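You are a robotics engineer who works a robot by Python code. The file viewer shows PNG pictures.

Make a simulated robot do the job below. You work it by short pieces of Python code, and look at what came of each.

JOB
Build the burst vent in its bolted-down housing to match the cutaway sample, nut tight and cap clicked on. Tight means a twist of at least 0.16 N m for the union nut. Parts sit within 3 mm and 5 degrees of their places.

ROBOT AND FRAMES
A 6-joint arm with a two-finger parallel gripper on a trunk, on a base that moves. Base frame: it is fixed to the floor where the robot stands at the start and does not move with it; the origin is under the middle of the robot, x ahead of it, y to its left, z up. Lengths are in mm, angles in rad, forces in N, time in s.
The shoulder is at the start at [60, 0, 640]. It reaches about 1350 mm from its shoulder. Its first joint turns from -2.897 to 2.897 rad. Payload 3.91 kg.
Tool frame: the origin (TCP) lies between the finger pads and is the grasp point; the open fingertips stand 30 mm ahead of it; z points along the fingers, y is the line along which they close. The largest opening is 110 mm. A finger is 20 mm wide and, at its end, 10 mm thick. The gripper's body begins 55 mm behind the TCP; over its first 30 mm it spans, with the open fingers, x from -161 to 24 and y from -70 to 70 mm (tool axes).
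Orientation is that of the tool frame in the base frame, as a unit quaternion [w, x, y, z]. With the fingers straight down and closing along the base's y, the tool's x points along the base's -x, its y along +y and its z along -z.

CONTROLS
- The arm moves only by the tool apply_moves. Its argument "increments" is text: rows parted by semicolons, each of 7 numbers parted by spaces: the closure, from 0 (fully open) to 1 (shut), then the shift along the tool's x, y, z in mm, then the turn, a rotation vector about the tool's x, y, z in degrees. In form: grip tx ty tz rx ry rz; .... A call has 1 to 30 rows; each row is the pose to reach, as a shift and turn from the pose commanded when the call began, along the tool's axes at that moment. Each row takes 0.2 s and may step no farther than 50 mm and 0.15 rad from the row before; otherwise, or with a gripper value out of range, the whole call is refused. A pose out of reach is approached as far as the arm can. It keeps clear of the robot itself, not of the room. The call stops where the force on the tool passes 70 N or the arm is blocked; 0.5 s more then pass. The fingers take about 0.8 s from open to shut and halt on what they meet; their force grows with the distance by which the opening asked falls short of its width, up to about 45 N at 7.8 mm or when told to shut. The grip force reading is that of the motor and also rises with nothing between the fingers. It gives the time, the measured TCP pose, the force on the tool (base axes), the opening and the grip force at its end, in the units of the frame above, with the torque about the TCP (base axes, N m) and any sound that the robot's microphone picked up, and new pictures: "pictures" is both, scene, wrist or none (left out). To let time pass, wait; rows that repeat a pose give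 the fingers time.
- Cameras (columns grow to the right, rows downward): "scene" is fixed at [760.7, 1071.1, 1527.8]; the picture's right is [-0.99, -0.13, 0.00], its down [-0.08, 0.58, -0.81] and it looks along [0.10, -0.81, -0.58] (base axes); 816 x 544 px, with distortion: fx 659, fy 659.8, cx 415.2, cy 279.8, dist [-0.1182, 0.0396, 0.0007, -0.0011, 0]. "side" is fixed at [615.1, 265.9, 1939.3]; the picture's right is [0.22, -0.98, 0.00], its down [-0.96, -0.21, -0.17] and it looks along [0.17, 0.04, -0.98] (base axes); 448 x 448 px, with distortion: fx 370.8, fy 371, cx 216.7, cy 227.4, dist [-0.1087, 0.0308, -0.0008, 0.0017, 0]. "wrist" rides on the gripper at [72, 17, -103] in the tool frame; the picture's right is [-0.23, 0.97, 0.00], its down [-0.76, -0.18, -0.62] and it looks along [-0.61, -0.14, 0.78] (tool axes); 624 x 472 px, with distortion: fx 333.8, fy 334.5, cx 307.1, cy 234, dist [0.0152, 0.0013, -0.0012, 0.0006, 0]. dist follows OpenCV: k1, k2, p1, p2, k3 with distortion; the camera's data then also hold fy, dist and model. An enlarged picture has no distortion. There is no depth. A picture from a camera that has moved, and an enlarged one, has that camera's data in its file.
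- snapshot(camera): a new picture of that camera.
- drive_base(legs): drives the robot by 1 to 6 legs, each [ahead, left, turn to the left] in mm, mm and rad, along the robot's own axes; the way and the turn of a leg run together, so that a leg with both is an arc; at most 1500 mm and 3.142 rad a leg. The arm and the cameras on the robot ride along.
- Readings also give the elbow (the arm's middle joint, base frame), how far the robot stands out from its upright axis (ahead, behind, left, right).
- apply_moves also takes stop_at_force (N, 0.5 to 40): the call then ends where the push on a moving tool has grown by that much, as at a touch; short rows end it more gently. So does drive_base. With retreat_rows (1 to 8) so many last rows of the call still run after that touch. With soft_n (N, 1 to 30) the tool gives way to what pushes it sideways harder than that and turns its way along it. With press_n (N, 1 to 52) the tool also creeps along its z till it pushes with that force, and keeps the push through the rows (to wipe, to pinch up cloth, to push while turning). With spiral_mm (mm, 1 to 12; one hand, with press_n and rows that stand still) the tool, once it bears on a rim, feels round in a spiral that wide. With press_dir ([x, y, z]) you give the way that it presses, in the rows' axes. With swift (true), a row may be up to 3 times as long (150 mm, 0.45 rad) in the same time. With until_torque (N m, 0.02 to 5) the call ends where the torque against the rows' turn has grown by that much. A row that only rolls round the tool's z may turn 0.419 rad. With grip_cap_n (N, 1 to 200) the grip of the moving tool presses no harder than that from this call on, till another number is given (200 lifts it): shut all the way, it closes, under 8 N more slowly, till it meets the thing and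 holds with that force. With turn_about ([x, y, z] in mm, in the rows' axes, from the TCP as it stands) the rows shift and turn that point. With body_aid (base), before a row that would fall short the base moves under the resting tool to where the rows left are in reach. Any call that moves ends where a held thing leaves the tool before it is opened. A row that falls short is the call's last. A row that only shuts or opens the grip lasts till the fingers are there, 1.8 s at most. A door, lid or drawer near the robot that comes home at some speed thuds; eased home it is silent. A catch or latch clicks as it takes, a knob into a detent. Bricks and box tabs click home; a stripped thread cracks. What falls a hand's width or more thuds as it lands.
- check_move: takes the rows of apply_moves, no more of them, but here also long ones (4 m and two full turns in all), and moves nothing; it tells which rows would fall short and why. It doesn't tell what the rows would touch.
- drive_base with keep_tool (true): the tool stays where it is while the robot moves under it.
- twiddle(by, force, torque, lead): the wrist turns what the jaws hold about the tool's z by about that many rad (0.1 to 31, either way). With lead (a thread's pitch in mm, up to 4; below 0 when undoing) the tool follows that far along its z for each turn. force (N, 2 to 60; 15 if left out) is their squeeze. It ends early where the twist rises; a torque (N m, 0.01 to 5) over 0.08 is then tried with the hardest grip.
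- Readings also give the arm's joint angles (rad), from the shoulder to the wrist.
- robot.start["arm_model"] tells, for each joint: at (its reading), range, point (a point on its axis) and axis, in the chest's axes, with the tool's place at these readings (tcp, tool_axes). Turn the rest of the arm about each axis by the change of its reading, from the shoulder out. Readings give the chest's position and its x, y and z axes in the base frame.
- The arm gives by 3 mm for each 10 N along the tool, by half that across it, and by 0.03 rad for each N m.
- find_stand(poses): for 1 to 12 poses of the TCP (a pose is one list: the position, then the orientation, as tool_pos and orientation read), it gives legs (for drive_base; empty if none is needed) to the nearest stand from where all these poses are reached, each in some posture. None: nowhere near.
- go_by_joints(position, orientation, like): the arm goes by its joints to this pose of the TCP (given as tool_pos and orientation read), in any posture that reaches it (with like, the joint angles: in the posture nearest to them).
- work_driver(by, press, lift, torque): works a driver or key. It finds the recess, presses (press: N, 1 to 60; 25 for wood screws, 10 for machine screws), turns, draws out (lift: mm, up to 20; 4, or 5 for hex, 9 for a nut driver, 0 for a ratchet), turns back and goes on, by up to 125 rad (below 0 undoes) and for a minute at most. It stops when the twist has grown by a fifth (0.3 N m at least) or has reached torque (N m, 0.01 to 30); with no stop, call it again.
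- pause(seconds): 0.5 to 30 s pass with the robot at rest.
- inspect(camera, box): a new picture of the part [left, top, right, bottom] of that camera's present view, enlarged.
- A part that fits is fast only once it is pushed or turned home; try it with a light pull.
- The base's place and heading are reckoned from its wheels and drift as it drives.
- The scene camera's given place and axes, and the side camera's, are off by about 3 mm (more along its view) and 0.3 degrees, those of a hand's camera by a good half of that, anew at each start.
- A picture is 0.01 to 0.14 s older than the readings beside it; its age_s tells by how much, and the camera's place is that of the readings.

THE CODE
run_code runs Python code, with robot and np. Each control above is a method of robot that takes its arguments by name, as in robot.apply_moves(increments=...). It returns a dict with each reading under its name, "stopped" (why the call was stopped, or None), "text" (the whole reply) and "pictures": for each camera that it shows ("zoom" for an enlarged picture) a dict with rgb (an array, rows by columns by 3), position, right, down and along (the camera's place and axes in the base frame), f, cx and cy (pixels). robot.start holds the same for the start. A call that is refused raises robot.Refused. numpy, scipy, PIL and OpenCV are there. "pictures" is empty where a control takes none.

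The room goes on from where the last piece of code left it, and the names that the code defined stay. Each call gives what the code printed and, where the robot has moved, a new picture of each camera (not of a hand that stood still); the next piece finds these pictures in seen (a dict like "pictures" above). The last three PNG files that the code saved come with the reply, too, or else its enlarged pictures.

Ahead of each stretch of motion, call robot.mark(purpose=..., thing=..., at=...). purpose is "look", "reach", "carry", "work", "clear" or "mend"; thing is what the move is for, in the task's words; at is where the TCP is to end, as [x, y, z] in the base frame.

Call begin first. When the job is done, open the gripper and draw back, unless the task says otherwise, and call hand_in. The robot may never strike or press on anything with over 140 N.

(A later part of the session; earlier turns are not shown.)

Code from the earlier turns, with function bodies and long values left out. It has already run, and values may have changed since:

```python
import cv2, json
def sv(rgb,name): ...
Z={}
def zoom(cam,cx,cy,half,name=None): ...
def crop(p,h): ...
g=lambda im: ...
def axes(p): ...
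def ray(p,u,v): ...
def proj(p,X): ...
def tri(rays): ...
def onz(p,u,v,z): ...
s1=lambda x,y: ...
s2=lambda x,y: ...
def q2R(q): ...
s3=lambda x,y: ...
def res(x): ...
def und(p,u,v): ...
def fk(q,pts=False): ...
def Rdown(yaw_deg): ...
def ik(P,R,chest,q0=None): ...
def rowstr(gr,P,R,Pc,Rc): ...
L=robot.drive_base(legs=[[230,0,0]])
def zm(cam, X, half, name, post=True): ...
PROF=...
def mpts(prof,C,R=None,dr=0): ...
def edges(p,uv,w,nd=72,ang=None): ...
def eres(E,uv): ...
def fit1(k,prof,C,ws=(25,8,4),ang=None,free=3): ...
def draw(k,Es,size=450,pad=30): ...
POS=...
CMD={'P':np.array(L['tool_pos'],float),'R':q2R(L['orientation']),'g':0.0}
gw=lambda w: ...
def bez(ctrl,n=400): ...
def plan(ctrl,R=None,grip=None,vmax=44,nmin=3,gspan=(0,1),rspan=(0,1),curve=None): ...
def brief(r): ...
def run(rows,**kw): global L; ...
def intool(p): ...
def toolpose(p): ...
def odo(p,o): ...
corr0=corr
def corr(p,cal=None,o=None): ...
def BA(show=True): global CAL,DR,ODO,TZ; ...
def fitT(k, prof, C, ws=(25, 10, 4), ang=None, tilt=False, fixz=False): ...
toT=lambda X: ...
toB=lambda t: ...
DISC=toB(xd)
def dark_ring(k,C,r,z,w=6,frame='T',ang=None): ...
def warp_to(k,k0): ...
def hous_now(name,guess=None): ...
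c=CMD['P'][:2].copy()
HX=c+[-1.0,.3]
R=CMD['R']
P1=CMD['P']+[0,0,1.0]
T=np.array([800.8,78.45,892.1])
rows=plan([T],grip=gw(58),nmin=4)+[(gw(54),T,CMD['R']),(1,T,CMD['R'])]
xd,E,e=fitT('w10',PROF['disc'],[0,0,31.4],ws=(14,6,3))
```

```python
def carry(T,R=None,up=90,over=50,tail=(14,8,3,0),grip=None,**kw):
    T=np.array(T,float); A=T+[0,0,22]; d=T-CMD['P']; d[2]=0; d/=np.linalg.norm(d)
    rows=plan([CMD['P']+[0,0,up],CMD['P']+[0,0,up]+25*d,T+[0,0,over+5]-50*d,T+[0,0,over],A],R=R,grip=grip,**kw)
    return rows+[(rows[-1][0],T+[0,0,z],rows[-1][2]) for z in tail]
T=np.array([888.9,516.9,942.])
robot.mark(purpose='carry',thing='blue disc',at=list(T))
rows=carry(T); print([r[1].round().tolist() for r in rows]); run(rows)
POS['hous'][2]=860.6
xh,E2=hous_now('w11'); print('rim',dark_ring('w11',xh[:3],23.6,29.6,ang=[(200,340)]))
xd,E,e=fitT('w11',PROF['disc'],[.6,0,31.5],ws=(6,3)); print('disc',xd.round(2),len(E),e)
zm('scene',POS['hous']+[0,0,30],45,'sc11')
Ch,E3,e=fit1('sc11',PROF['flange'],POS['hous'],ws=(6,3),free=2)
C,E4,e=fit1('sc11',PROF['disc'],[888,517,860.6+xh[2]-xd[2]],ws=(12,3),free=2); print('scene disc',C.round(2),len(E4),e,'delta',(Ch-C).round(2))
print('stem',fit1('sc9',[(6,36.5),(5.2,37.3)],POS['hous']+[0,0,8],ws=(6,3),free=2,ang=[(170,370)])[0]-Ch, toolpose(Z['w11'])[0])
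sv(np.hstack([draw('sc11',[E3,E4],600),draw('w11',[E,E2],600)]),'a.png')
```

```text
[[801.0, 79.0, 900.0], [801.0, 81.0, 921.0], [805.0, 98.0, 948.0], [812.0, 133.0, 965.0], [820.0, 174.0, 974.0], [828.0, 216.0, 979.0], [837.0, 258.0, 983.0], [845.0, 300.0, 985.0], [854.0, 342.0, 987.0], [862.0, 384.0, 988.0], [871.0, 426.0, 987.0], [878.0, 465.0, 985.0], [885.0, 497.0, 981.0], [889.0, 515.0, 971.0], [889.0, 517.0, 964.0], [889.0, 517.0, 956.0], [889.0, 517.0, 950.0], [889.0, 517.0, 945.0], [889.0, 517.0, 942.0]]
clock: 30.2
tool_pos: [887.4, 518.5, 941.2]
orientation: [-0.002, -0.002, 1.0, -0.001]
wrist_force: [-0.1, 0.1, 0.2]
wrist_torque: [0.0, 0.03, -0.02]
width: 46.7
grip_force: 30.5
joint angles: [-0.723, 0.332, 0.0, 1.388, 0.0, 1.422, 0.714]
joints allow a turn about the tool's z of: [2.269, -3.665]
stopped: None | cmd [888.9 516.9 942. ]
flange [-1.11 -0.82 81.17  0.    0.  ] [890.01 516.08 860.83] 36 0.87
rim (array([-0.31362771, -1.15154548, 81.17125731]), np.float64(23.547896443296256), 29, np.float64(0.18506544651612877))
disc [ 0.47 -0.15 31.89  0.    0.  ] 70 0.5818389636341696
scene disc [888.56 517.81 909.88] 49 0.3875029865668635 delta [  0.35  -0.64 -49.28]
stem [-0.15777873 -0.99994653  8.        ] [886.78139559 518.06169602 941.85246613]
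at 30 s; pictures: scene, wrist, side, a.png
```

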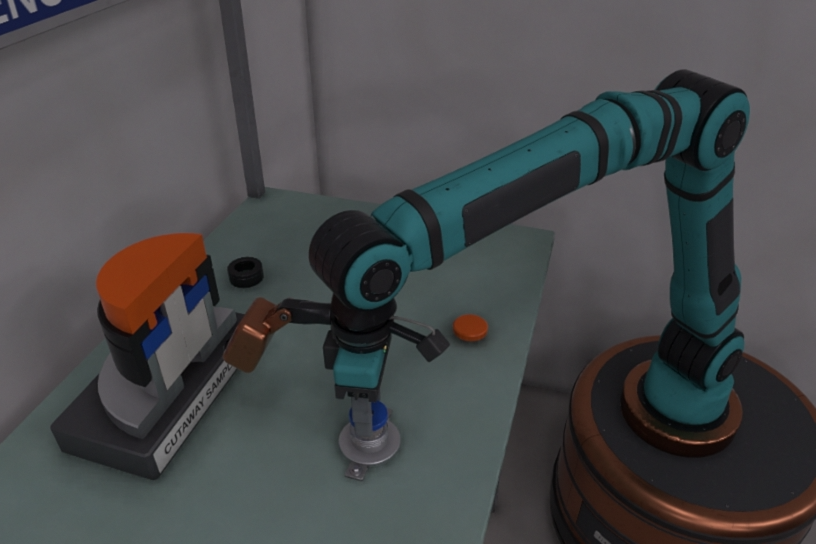

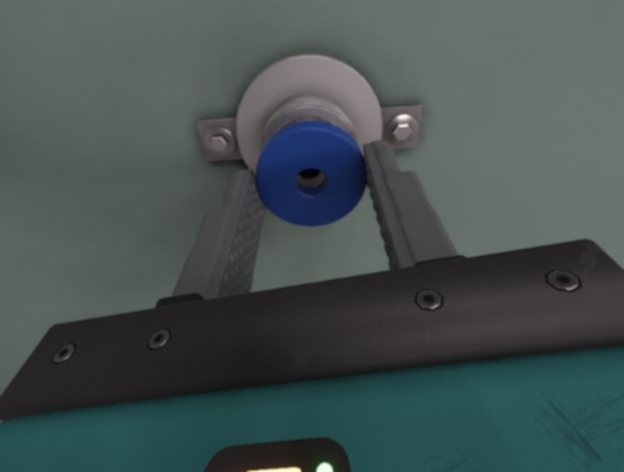

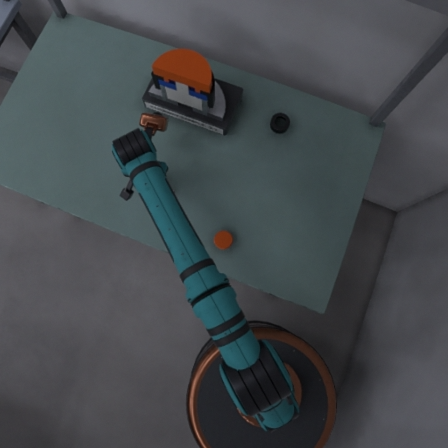

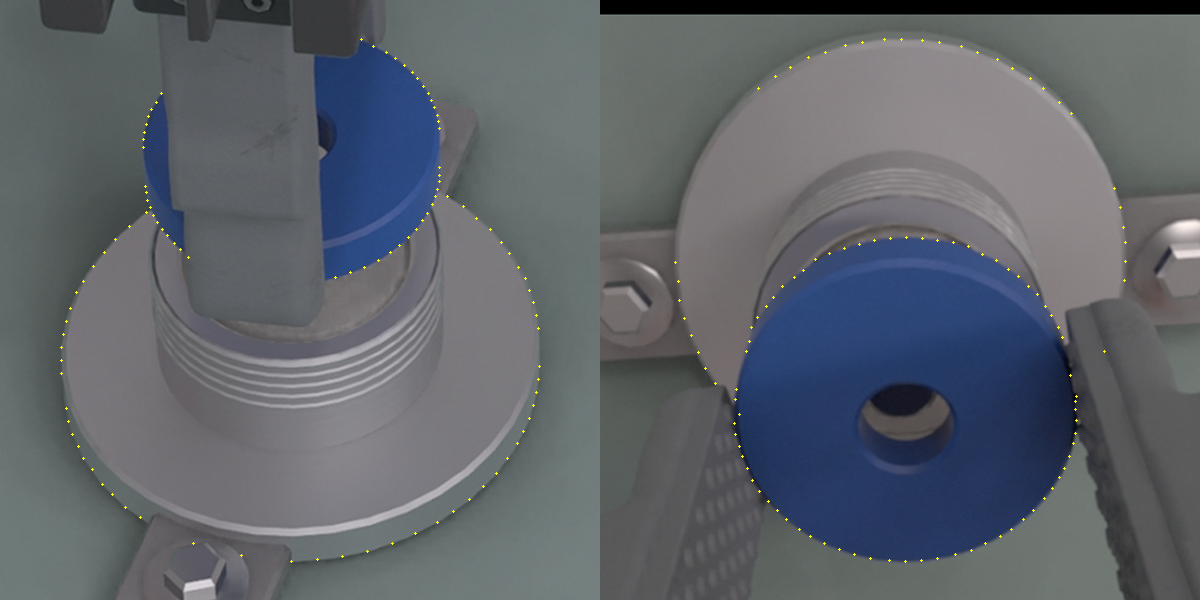

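```python
HX=CMD['P'][:2]+[-.2,-.2]; R=CMD['R']
robot.mark(purpose='carry',thing='blue disc',at=[*HX,921.5])
rows=[(1,np.r_[HX,z],R) for z in[940,938,936.5,935,932,928,925,922.5,920.7]]
run(rows,stop_at_force=6); CMD['P'][:2]=HX
xh,E2=hous_now('w12'); xd,E,e=fitT('w12',PROF['disc'],[.6,0,31.5],ws=(6,3),tilt=True); print('disc',xd.round(2),len(E),e)
zm('scene',POS['hous']+[0,0,30],45,'sc12')
sv(g(Z['w12']['rgb']),'a.png'); sv(g(Z['sc12']['rgb']),'b.png')
```

```text
clock: 32.1
tool_pos: [887.7, 515.4, 936.5]
orientation: [-0.002, -0.002, 1.0, -0.001]
wrist_force: [0.5, -0.7, 0.5]
wrist_torque: [-0.01, -0.03, 0.0]
width: 46.7
grip_force: 31.1
joint angles: [-0.721, 0.33, 0.0, 1.4, 0.0, 1.412, 0.714]
joints allow a turn about the tool's z of: [2.269, -3.665]
stopped in row 7: the force on the tool changed by as much as was asked; the commanded pose now lies on the row's line, as far along as the tool got
stopped: stopped in row 7: the force on the tool changed by as much as was asked; the commanded pose now lies on the row's line, as far along as the tool got | cmd [887.7 515.4 936.5]
flange [-0.41  0.88 74.73  0.    0.  ] [889.11 517.58 861.77] 39 0.58
disc [ 0.49 -0.14 31.85 -0.11  0.13] 67 0.37610866539705157
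at 32 s; pictures: scene, wrist, side, a.png, b.png
```

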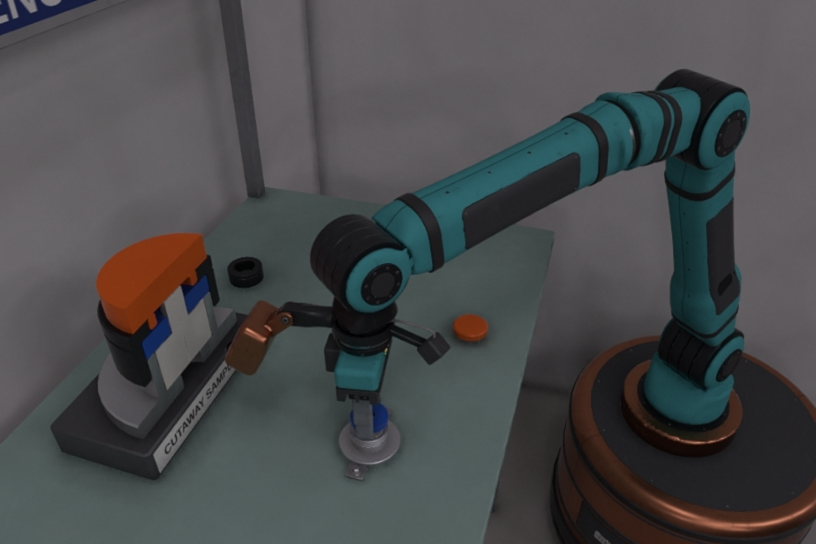

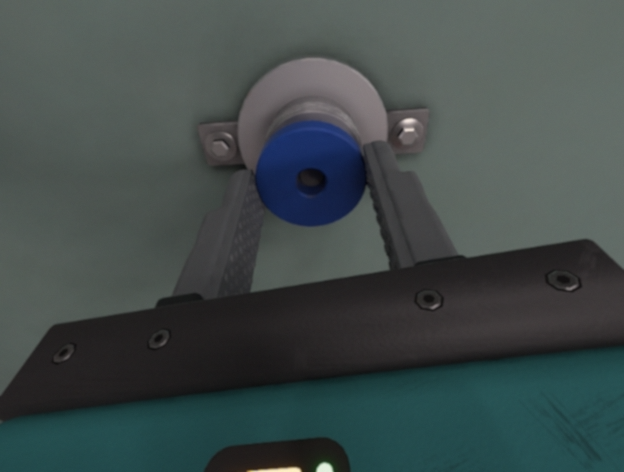

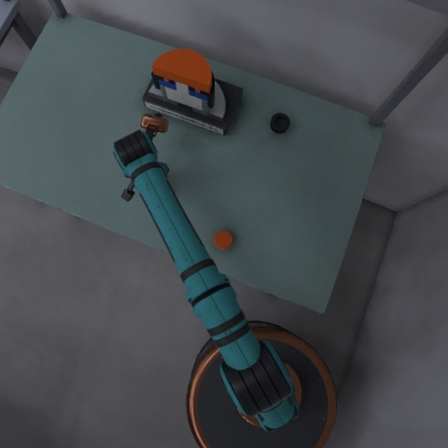

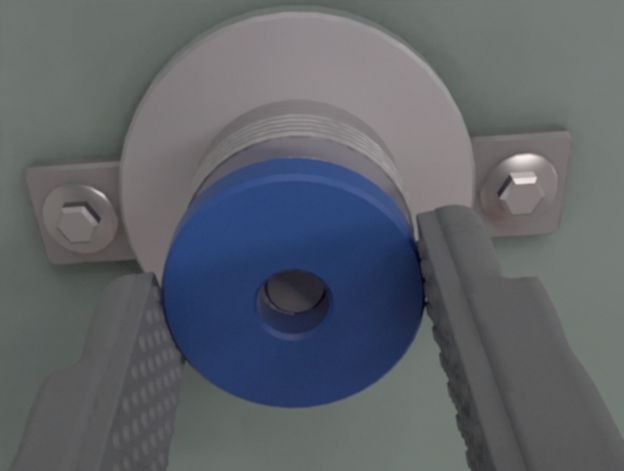

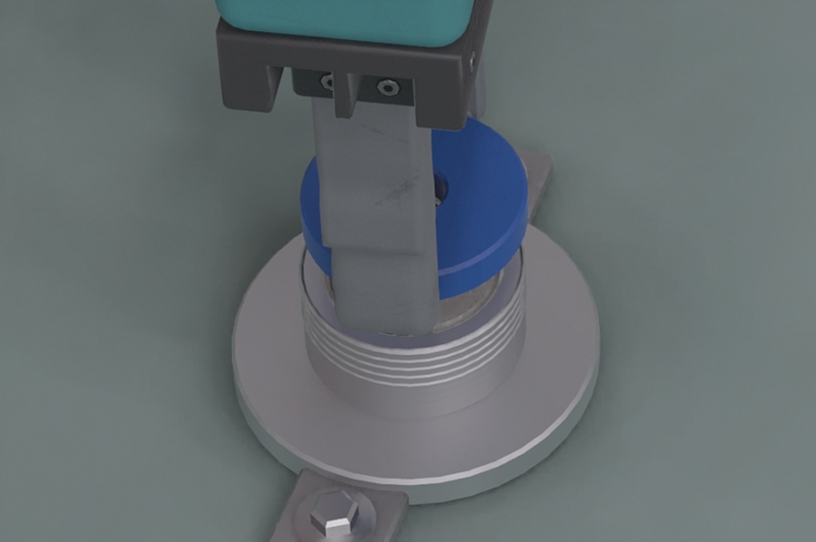

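```python
zm('wrist',toB([0,0,27]),39,'w13'); im=g(Z['w13']['rgb']); im=g(im)
p=corr0(intool(Z['w13'])); Ru=np.diag([-1.,1,-1])
big=cv2.resize(im[96:376,172:452],None,fx=3,fy=3,interpolation=cv2.INTER_CUBIC); b2=big.copy()
for prof,C,col in(([(6.4,.8)],xd[:3],(255,255,0)),([(7.2,9)],xd[:3],(255,255,0)),([(5.2,.8)],xd[:3],(255,0,0))):
    for u in proj(p,mpts(prof,C,Ru))[::8]: cv2.circle(b2,(int((u[0]-172+.5)*3),int((u[1]-96+.5)*3)),1,col,-1)
sv(np.hstack([big,b2]),'a.png')
Ch,E3,e=fit1('sc12',PROF['flange'],POS['hous'],ws=(6,3),free=2)
for zz in(904.5,905.3):
    C,E4,e=fit1('sc12',PROF['disc'],[888,517,zz],ws=(12,3),free=2); print('scene disc',C.round(2),len(E4),e,'delta',(Ch-C).round(2))
print('rim',dark_ring('w12',[0,.8,76.2],23.6,29.6,ang=[(210,330)]),toolpose(Z['w12'])[0])
```

```text
scene disc [887.96 516.34 904.5 ] 49 0.46287176732611707 delta [  0.97   0.84 -43.9 ]
scene disc [887.81 517.04 905.3 ] 49 0.4541977223481029 delta [  1.12   0.15 -44.7 ]
rim (array([-1.11088962,  0.50940719, 76.2       ]), np.float64(23.577916499113943), 18, np.float64(0.15258856654038927)) [885.83872004 516.72870037 936.13468444]
at 32 s; pictures: a.png
```

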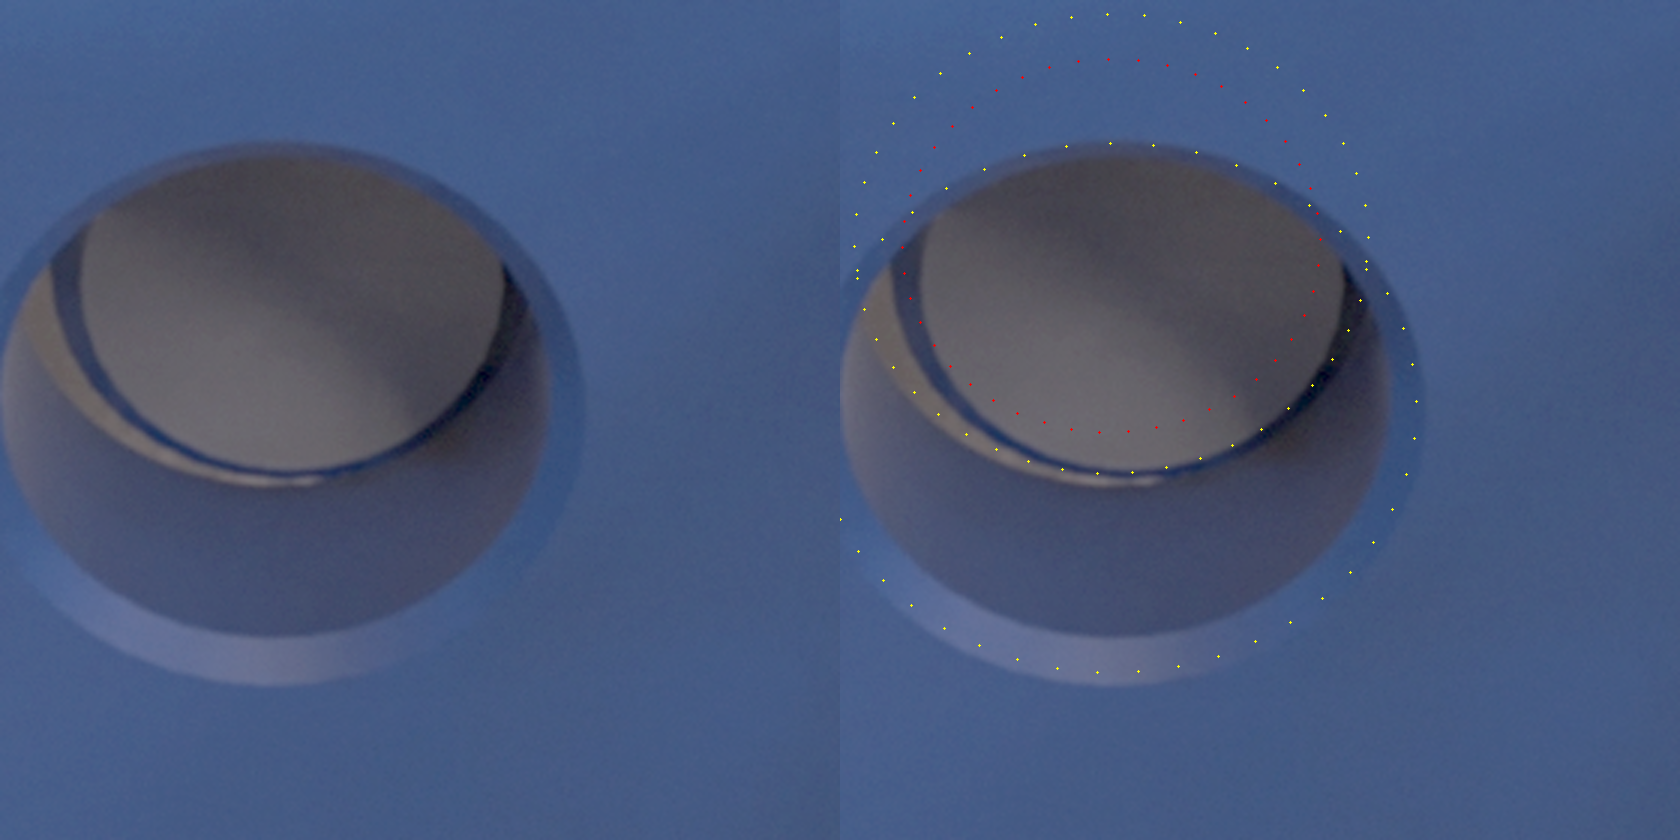

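```python
CMD['P'][2]=936.2
HX=CMD['P'][:2]+[.75,.35]; R=CMD['R']
robot.mark(purpose='carry',thing='blue disc',at=[*HX,921.5])
rows=[(1,np.r_[HX,z],R) for z in[936.2,935,933,930,927,924,922,920.5]]
run(rows,stop_at_force=10); CMD['P'][:2]=HX
xh,E2=hous_now('w14'); xd,E,e=fitT('w14',PROF['disc'],[.6,0,31.5],ws=(6,3),tilt=True); print('disc',xd.round(2),len(E),e)
zm('scene',POS['hous']+[0,0,30],45,'sc14')
sv(g(Z['w14']['rgb']),'a.png'); sv(g(Z['sc14']['rgb']),'b.png')
```

```text
clock: 34.1
tool_pos: [889.1, 516.6, 921.9]
orientation: [-0.002, -0.002, 1.0, 0.0]
wrist_force: [-0.6, 0.4, 3.2]
wrist_torque: [0.09, 0.02, 0.03]
width: 46.7
grip_force: 31.2
joint angles: [-0.721, 0.333, 0.0, 1.419, 0.002, 1.388, 0.714]
joints allow a turn about the tool's z of: [2.269, -3.665]
stopped: None | cmd [889.4 517.  920.5]
flange [ 0.66 -0.3  61.01  0.    0.  ] [888.79 516.75 859.49] 33 0.5
disc [ 0.61 -0.15 31.67 -0.57  0.29] 70 0.3733746820160806
at 34 s; pictures: scene, wrist, side, a.png, b.png
```

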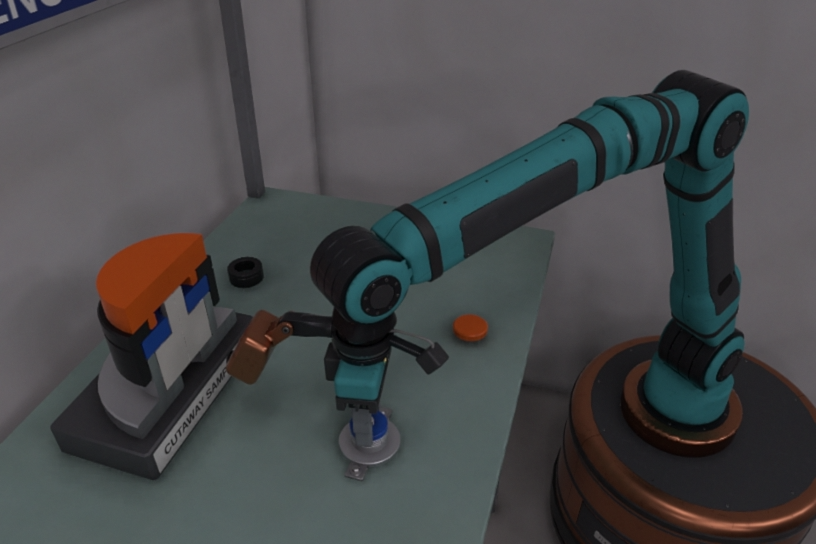

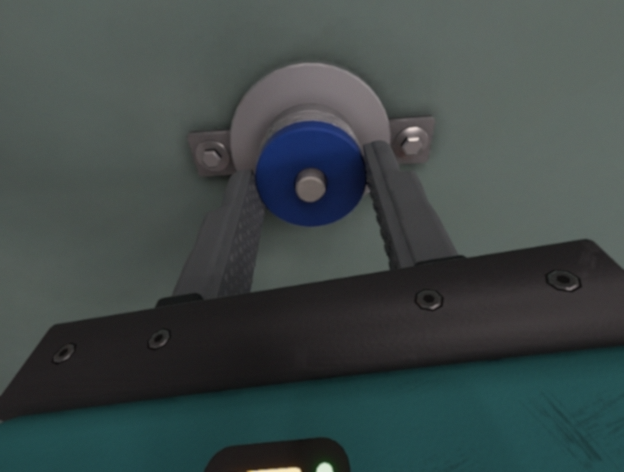

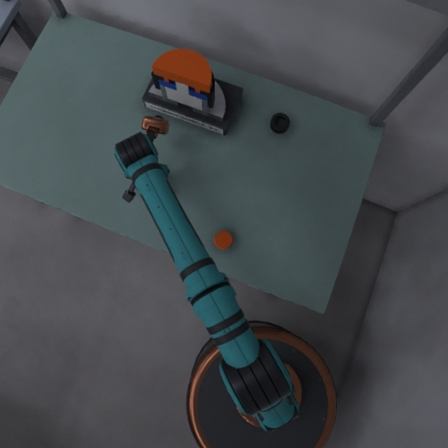

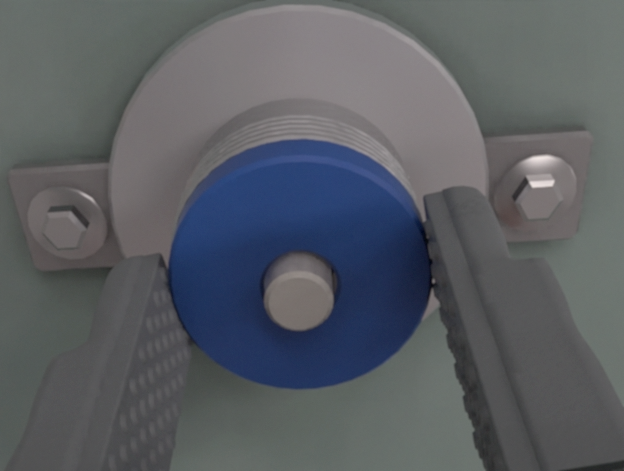

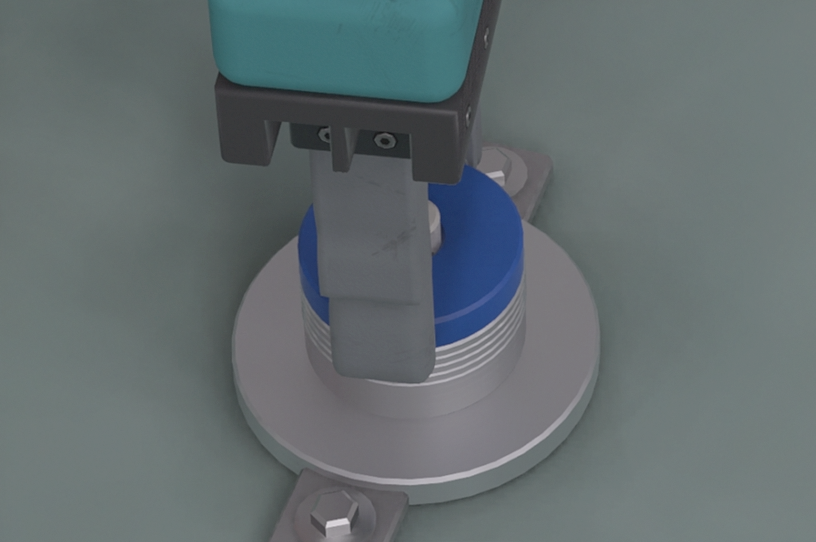

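```python
HC=np.array([888.8,516.8])
ps=seen['scene']; ps['cam']='scene'
for uv in[(226,375),(247,388),(258,313),(443,355)]:
    o,d=ray(corr(ps),*und(ps,*uv)); X=o+d*(517-o[1])/d[1]; print(uv,toT(X).round())
# point clouds for a clearance check
hand=np.array([[x,y,z] for x in np.linspace(-195,-30,10) for y in(-45,0,45) for z in(-55,-95,-140)]+[[x,y,z] for x in(-30,30) for y in(-85,0,85) for z in(-55,-120)]+[[100,y,z] for y in(-10,40) for z in(-85,-130)]+[[x,y,z] for x in(-10,10) for y in(-60,60) for z in(30,-10)]+[[75*np.cos(a),75*np.sin(a),z] for a in np.arange(0,6.2,.5) for z in(-150,-200)])
un=np.array([.154,.988]); nn=np.array([.988,-.154]); sc0=np.array([1134,478])
obst=[np.r_[sc0+r*(np.cos(a)*nn+np.sin(a)*un),z] for r in(0,30,60,90) for a in np.linspace(-np.pi/2,np.pi/2,13) for z in np.arange(935,1090,15)]
obst+=[np.r_[sc0+120*(np.cos(a)*nn+np.sin(a)*un),935] for a in np.linspace(-np.pi/2,np.pi/2,19)]
obst+=[np.r_[sc0+a*nn+b*un,911] for a in np.linspace(-40,130,10) for b in np.linspace(-138,138,15)]
from scipy.spatial import cKDTree
KT=cKDTree(np.array(obst))
def clear(rows): return [int(KT.query(P+hand@R.T)[0].min()) for _,P,R in rows]
zm('scene',POS['nut']+[0,0,12],45,'tmp'); print(fit1('tmp',PROF['nut'],POS['nut'],ws=(8,3),free=2)[0])
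T=np.r_[POS['nut'][:2]+[0,-.5],935.]
g0=CMD['g']; CMD['g']=gw(60)
rowsN=plan([CMD['P']+[0,0,70],CMD['P']+[0,-60,65],[960,260,990],T+[-30,10,50],T+[0,0,35],T],R=Rdown(165),grip=gw(84),gspan=(0,.3)); CMD['g']=g0
print(len(rowsN),[r[1].round().tolist() for r in rowsN]); print(clear(rowsN))
print(robot.check_move(increments='; '.join(rowstr(a,P,R,CMD['P'],CMD['R']) for a,P,R in rowsN))['text'])
```

```text
(226, 375) [-178.   -0.  -38.]
(247, 388) [-153.   -0.  -19.]
(258, 313) [-121.   -0. -143.]
(443, 355) [  91.   -0. -105.]
[1168.3708926   186.3619733   861.07739609]
27 [[889.0, 517.0, 923.0], [889.0, 517.0, 930.0], [890.0, 514.0, 940.0], [891.0, 507.0, 953.0], [894.0, 493.0, 964.0], [900.0, 475.0, 971.0], [908.0, 454.0, 976.0], [917.0, 433.0, 979.0], [928.0, 413.0, 981.0], [940.0, 392.0, 983.0], [953.0, 373.0, 984.0], [966.0, 353.0, 984.0], [980.0, 335.0, 984.0], [996.0, 317.0, 984.0], [1011.0, 299.0, 984.0], [1028.0, 282.0, 983.0], [1045.0, 266.0, 982.0], [1063.0, 251.0, 980.0], [1081.0, 237.0, 978.0], [1100.0, 223.0, 976.0], [1118.0, 211.0, 972.0], [1136.0, 201.0, 968.0], [1151.0, 193.0, 961.0], [1162.0, 188.0, 953.0], [1167.0, 186.0, 944.0], [1168.0, 186.0, 937.0], [1168.0, 186.0, 935.0]]
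[49, 47, 47, 48, 45, 43, 42, 45, 48, 53, 60, 64, 55, 52, 54, 58, 62, 66, 70, 74, 78, 81, 83, 84, 84, 84, 84]
every row is in reach
at 34 s; pictures: scene, wrist, side, 141_zoom.png
```

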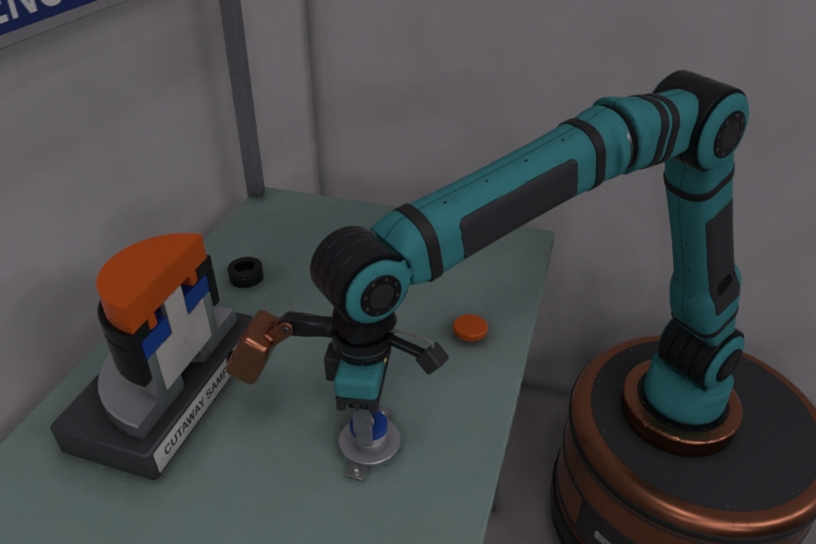

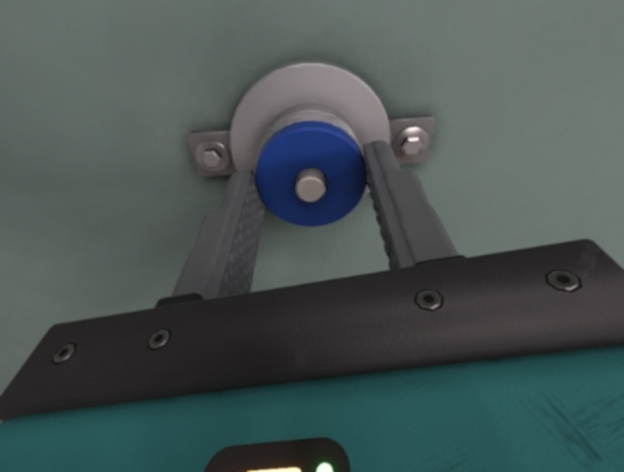

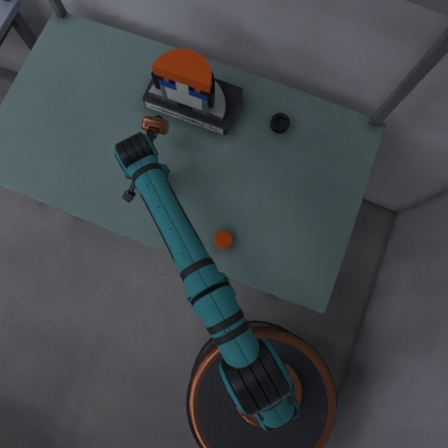

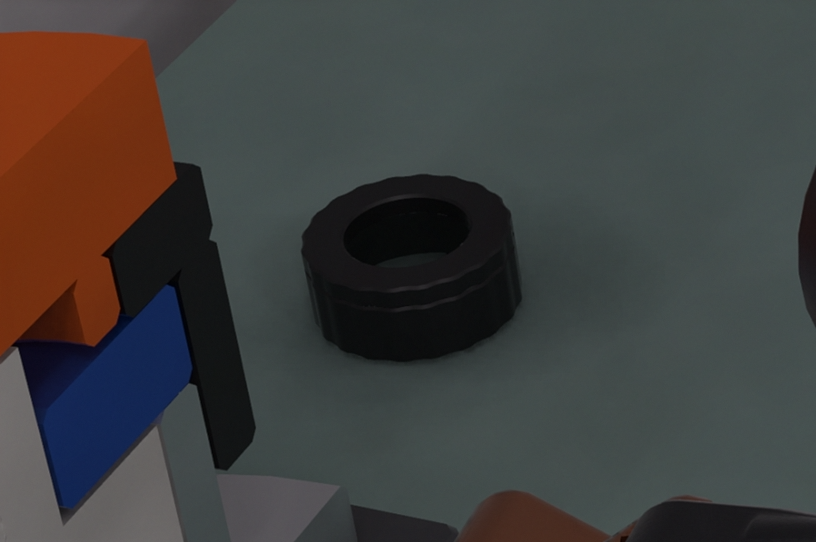

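```python
robot.mark(purpose='clear',thing='blue disc',at=list(CMD['P']))
run([(gw(60),CMD['P'],CMD['R'])])
if L['width']>55:
    robot.mark(purpose='reach',thing='union nut',at=list(T))
    run(rowsN)
    zm('wrist',POS['nut']+[0,0,12],80,'w15')
    xn,E,e=fitT('w15',PROF['nut'],toT(POS['nut'])); print(xn.round(2),toB(xn).round(2),len(E),e); print(toolpose(Z['w15'])[0])
    zm('scene',POS['hous']+[0,0,25],45,'sc15'); sv(draw('w15',[E],600,40),'a.png'); sv(g(Z['sc15']['rgb']),'b.png')
```

```text
clock: 34.7
tool_pos: [888.9, 517.0, 920.0]
orientation: [-0.002, -0.002, 1.0, -0.001]
wrist_force: [-0.6, 0.2, 0.4]
mean force: [-0.07, 0.46, 1.46]
wrist_torque: [0.02, 0.02, -0.01]
width: 59.7
grip_force: 0.2
joint angles: [-0.721, 0.335, 0.0, 1.421, 0.002, 1.386, 0.712]
joints allow a turn about the tool's z of: [2.269, -3.665]
stopped: None | cmd [889.4 517.  920.5]
clock: 40.5
tool_pos: [1166.8, 187.0, 934.5]
orientation: [0.001, 0.991, -0.131, -0.001]
wrist_force: [-0.3, 0.4, -0.1]
wrist_torque: [-0.01, 0.05, 0.02]
width: 83.0
grip_force: 0.0
joint angles: [-0.216, 0.531, 0.0, 1.093, -0.002, 1.517, -2.667]
joints allow a turn about the tool's z of: [5.585, -0.349]
stopped: None | cmd [1168.4  185.9  935. ]
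[-0.35 -0.47 74.77  0.    0.  ] [1168.18  186.48  860.23] 56 1.1323747949218874
[1166.91452246  184.91883118  935.28747177]
at 40 s; pictures: scene, wrist, side, a.png, b.png
```

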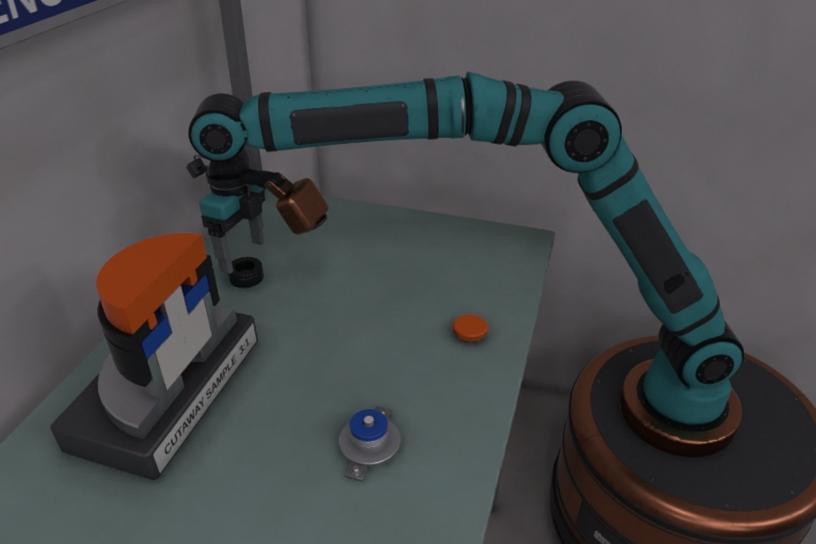

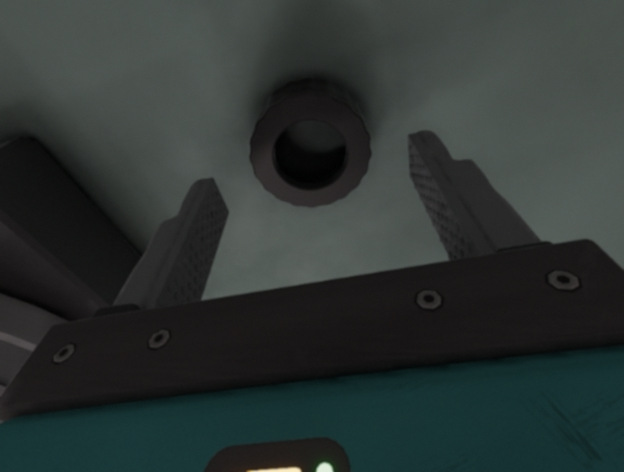

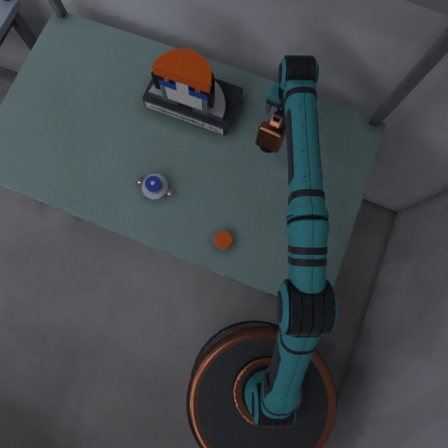

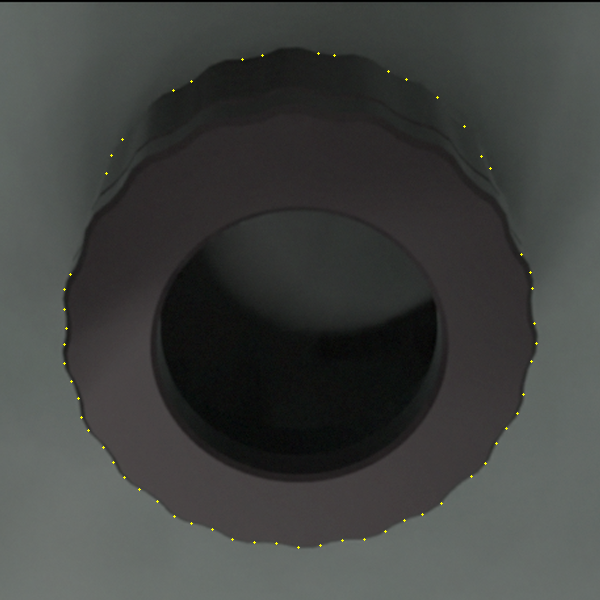

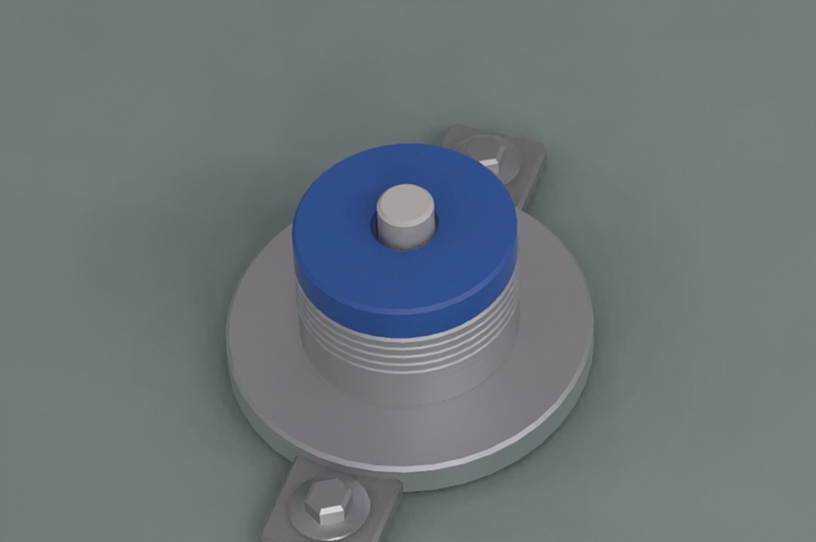

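```python
T=np.array([1167.9,186.4,894.0])
robot.mark(purpose='reach',thing='union nut',at=list(T))
run(plan([T],grip=gw(74),nmin=5))
POS['nut'][2]=860.4
zm('wrist',POS['nut']+[0,0,12],105,'w16')
xn,E,e=fitT('w16',PROF['nut'],toT(POS['nut']),ws=(14,6,4)); print(xn.round(2),toB(xn).round(2),len(E),e); print(toolpose(Z['w16'])[0])
sv(draw('w16',[E],700,40),'a.png')
```

```text
clock: 41.9
tool_pos: [1167.6, 187.5, 892.7]
orientation: [0.002, 0.991, -0.131, -0.001]
wrist_force: [0.8, -0.4, 0.4]
wrist_torque: [0.0, -0.01, -0.04]
width: 75.4
grip_force: 0.0
joint angles: [-0.216, 0.531, 0.0, 1.168, -0.003, 1.442, -2.667]
joints allow a turn about the tool's z of: [5.585, -0.349]
stopped: None | cmd [1167.9  186.4  894. ]
[ 0.57 -0.1  32.95  0.    0.  ] [1168.48  186.35  861.05] 67 1.1910500674976492
[1167.06006656  186.00879874  893.52263604]
at 42 s; pictures: scene, wrist, side, a.png
```

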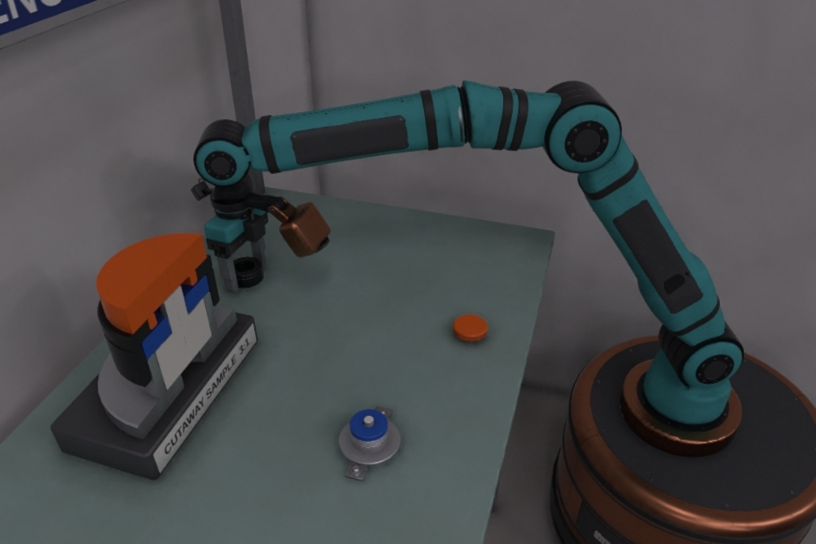

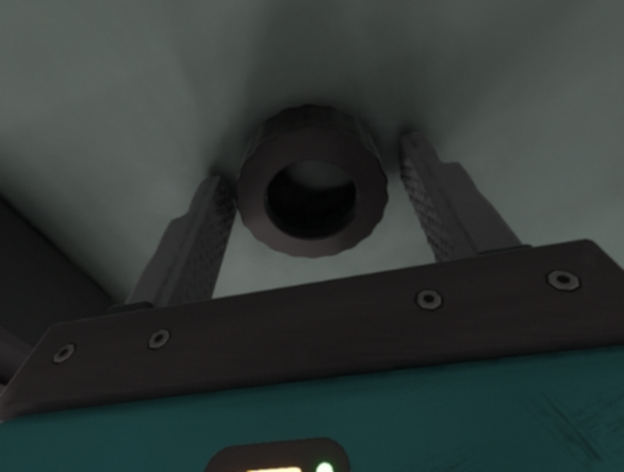

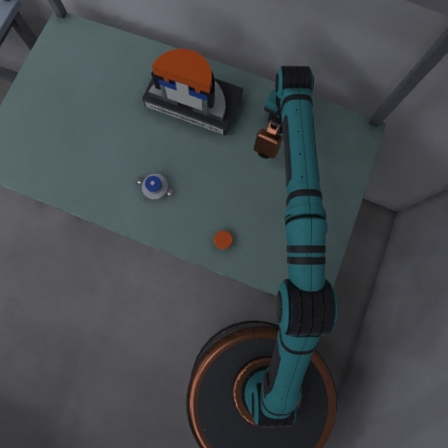

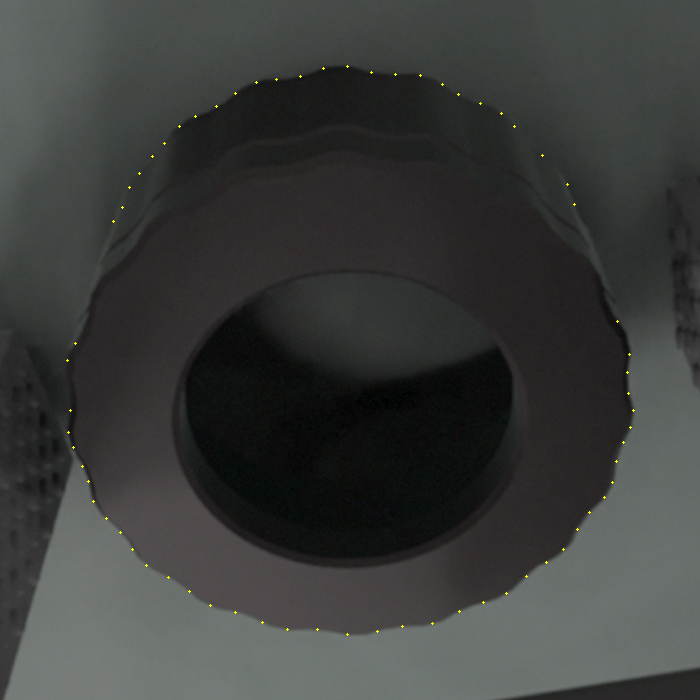

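```python
T=toB([.4,0,0])
robot.mark(purpose='reach',thing='union nut',at=list(T))
run([(gw(67),T,CMD['R']),(1,T,CMD['R'])],grip_cap_n=30)
zm('wrist',POS['nut']+[0,0,12],105,'w17')
xn,E,e=fitT('w17',PROF['nut'],[0,0,33],ws=(10,6,4)); print(xn.round(2),len(E),e)
if 55<L['width']<62 and np.hypot(*xn[:2])<1.5:
    R=Rdown(198); T=np.r_[HC-(R@np.r_[xn[:2]-[.2,-.1],0])[:2],937.]
    rows=plan([CMD['P']+[0,0,90],CMD['P']+[-50,10,95],[950,290,1000],T+[5,-50,55],T+[0,0,50],T+[0,0,24]],R=R,vmax=40)
    rows+=[(1,T+[0,0,z],R) for z in(17,11,6,2,0)]
    print([r[1].round().tolist() for r in rows]); print(clear(rows))
    if min(clear(rows))>35:
        robot.mark(purpose='carry',thing='union nut',at=list(T))
        run(rows)
        POS['hous'][:]=[*HC,860.4]
        xh,E2=hous_now('w18'); zm('wrist',toB([0,0,20]),105,'w18n')
        xn,E,e=fitT('w18n',PROF['nut'],[0,0,33],ws=(10,6,4)); print('nut',xn.round(2),len(E),e)
        zm('scene',POS['hous']+[0,0,30],45,'sc18')
        Ch,E3,e=fit1('sc18',PROF['flange'],POS['hous'],ws=(6,3),free=2)
        C,E4,e=fit1('sc18',PROF['nut'],[889,517,860.4+xh[2]-xn[2]],ws=(12,3),free=2); print('scene nut',C.round(2),len(E4),e,'delta',(Ch-C).round(2), toolpose(Z['w18'])[0])
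        sv(np.hstack([draw('sc18',[E3,E4],600),draw('w18',[E2],600)]),'a.png')
```

```text
clock: 43.3
tool_pos: [1168.6, 185.7, 894.1]
orientation: [0.0, 0.991, -0.13, 0.0]
wrist_force: [-1.2, -0.1, 1.7]
wrist_torque: [0.02, -0.02, 0.03]
width: 59.3
grip_force: 26.9
joint angles: [-0.215, 0.529, 0.0, 1.169, 0.0, 1.438, -2.669]
joints allow a turn about the tool's z of: [5.585, -0.349]
stopped: None | cmd [1168.3  186.3  894. ]
[-0.12 -0.28 33.28  0.    0.  ] 62 1.0564678040689546
[[1168.0, 186.0, 900.0], [1167.0, 187.0, 917.0], [1157.0, 190.0, 941.0], [1135.0, 201.0, 962.0], [1105.0, 220.0, 975.0], [1075.0, 242.0, 982.0], [1047.0, 267.0, 986.0], [1020.0, 293.0, 989.0], [995.0, 321.0, 991.0], [971.0, 351.0, 991.0], [950.0, 382.0, 991.0], [930.0, 415.0, 989.0], [913.0, 448.0, 987.0], [900.0, 478.0, 983.0], [892.0, 503.0, 977.0], [889.0, 516.0, 967.0], [889.0, 517.0, 961.0], [889.0, 517.0, 954.0], [889.0, 517.0, 948.0], [889.0, 517.0, 943.0], [889.0, 517.0, 939.0], [889.0, 517.0, 937.0]]
[72, 83, 82, 78, 70, 60, 52, 65, 59, 53, 74, 84, 106, 123, 135, 140, 141, 140, 141, 140, 140, 140]
clock: 48.1
tool_pos: [888.0, 516.9, 935.7]
orientation: [0.0, 0.987, 0.158, -0.001]
wrist_force: [0.2, 0.2, -0.9]
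wrist_torque: [0.06, 0.0, 0.0]
width: 58.9
grip_force: 26.9
joint angles: [-0.721, 0.328, 0.0, 1.401, 0.0, 1.41, -2.742]
joints allow a turn about the tool's z of: [5.76, -0.175]
stopped: None | cmd [889.2 516.7 937. ]
flange [ 0.2  -0.47 73.47  0.    0.  ] [889.21 517.24 863.53] 41 0.91
nut [-0.21 -0.25 33.49  0.    0.  ] 62 1.1181625502566503
scene nut [888.83 513.53 900.38] 49 1.0356787600038246 delta [  0.06   3.38 -39.98] [888.17766515 515.42623002 936.45415647]
at 48 s; pictures: scene, wrist, side, a.png
```

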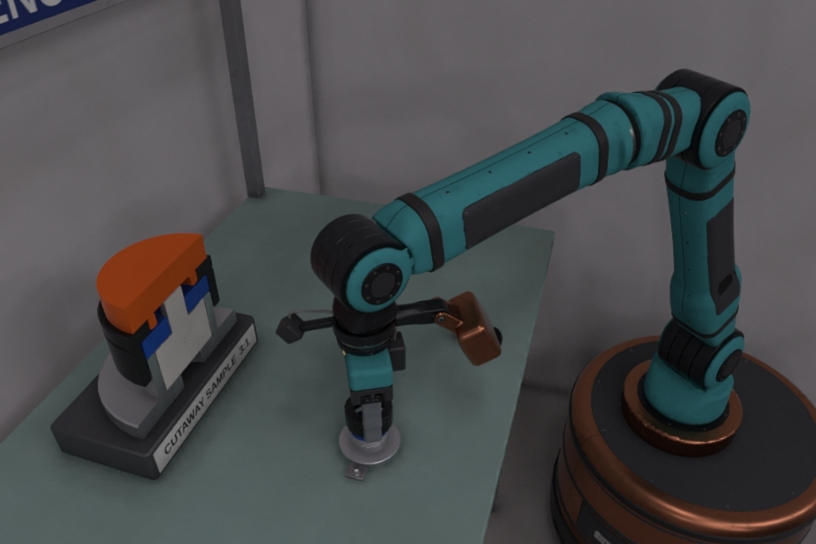

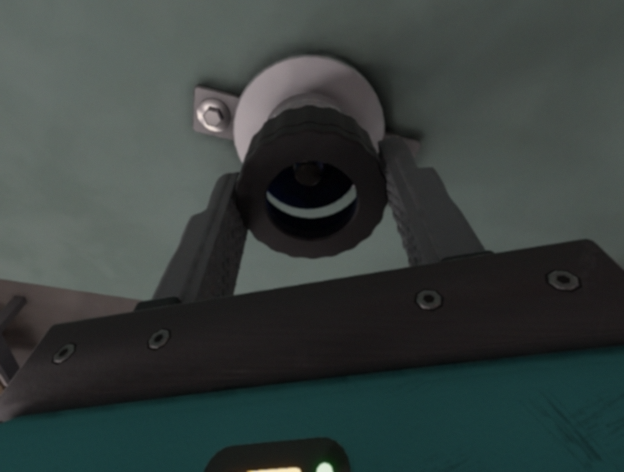

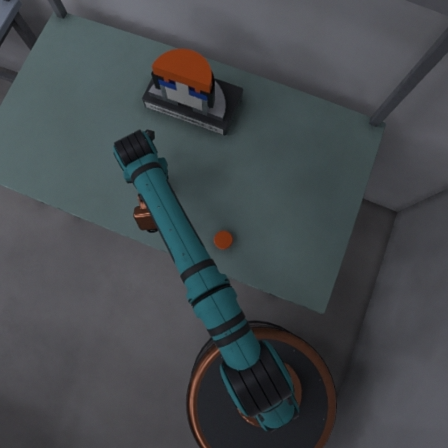

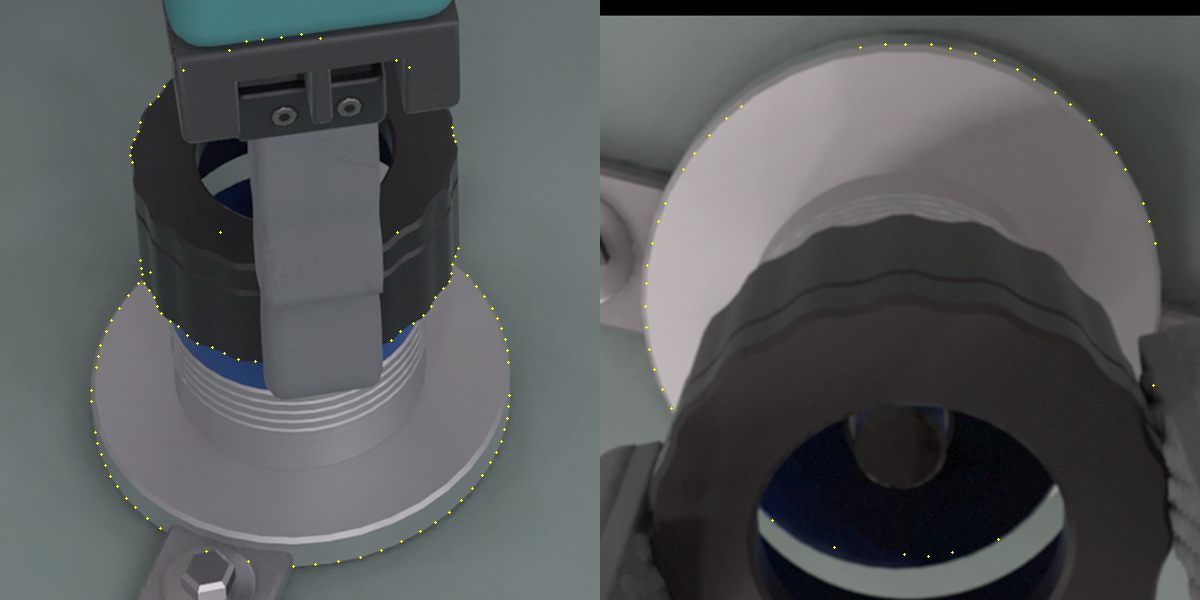

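```python
zm('wrist',toB([-5,0,30]),50,'w19')
for zz in(45.6,46.4):
    xd,E,e=fitT('w19',PROF['disc'],[0,-.5,zz],ws=(12,5,3),ang=[(45,135)],fixz=True); print('disc',xd.round(2),len(E),round(e,2),'base delta',(toB(xd)-toB(xn)).round(2))
    xs,E1,e=fitT('w19',[(5.9,14.3),(5.2,15)],[0,-.5,zz],ws=(12,5,3),ang=[(0,180)],fixz=True); print('stem',xs.round(2),len(E1),round(e,2),(toB(xs)-toB(xn)).round(2))
Cd,E5,e=fit1('sc15',PROF['disc'],[889,517,890.3],ws=(6,3),free=2); print('scene disc',Cd.round(2),'flange',Ch.round(2))
for zz in(902.5,903.3): print(fit1('sc18',PROF['nut'],[888.5,516,zz],ws=(6,3),free=2,ang=[(-20,200)])[0].round(2))
sv(g(draw('w19',[E,E1],700,40)),'a.png')
```

```text
disc [ 1.34 -1.48 45.6   0.    0.  ] 19 0.44 base delta [  1.1    1.64 -12.11]
stem [ 0.22 -1.22 45.6   0.    0.  ] 35 0.91 [  0.11   1.05 -12.11]
disc [ 0.79 -1.61 46.4   0.    0.  ] 19 0.32 base delta [  0.53   1.6  -12.91]
stem [-0.25 -1.33 46.4   0.    0.  ] 32 0.88 [ -0.37   1.01 -12.91]
scene disc [889.07 516.99 890.3 ] flange [888.89 516.91 860.4 ]
[888.38 515.21 902.5 ]
[888.2  515.84 903.3 ]
at 48 s; pictures: a.png
```

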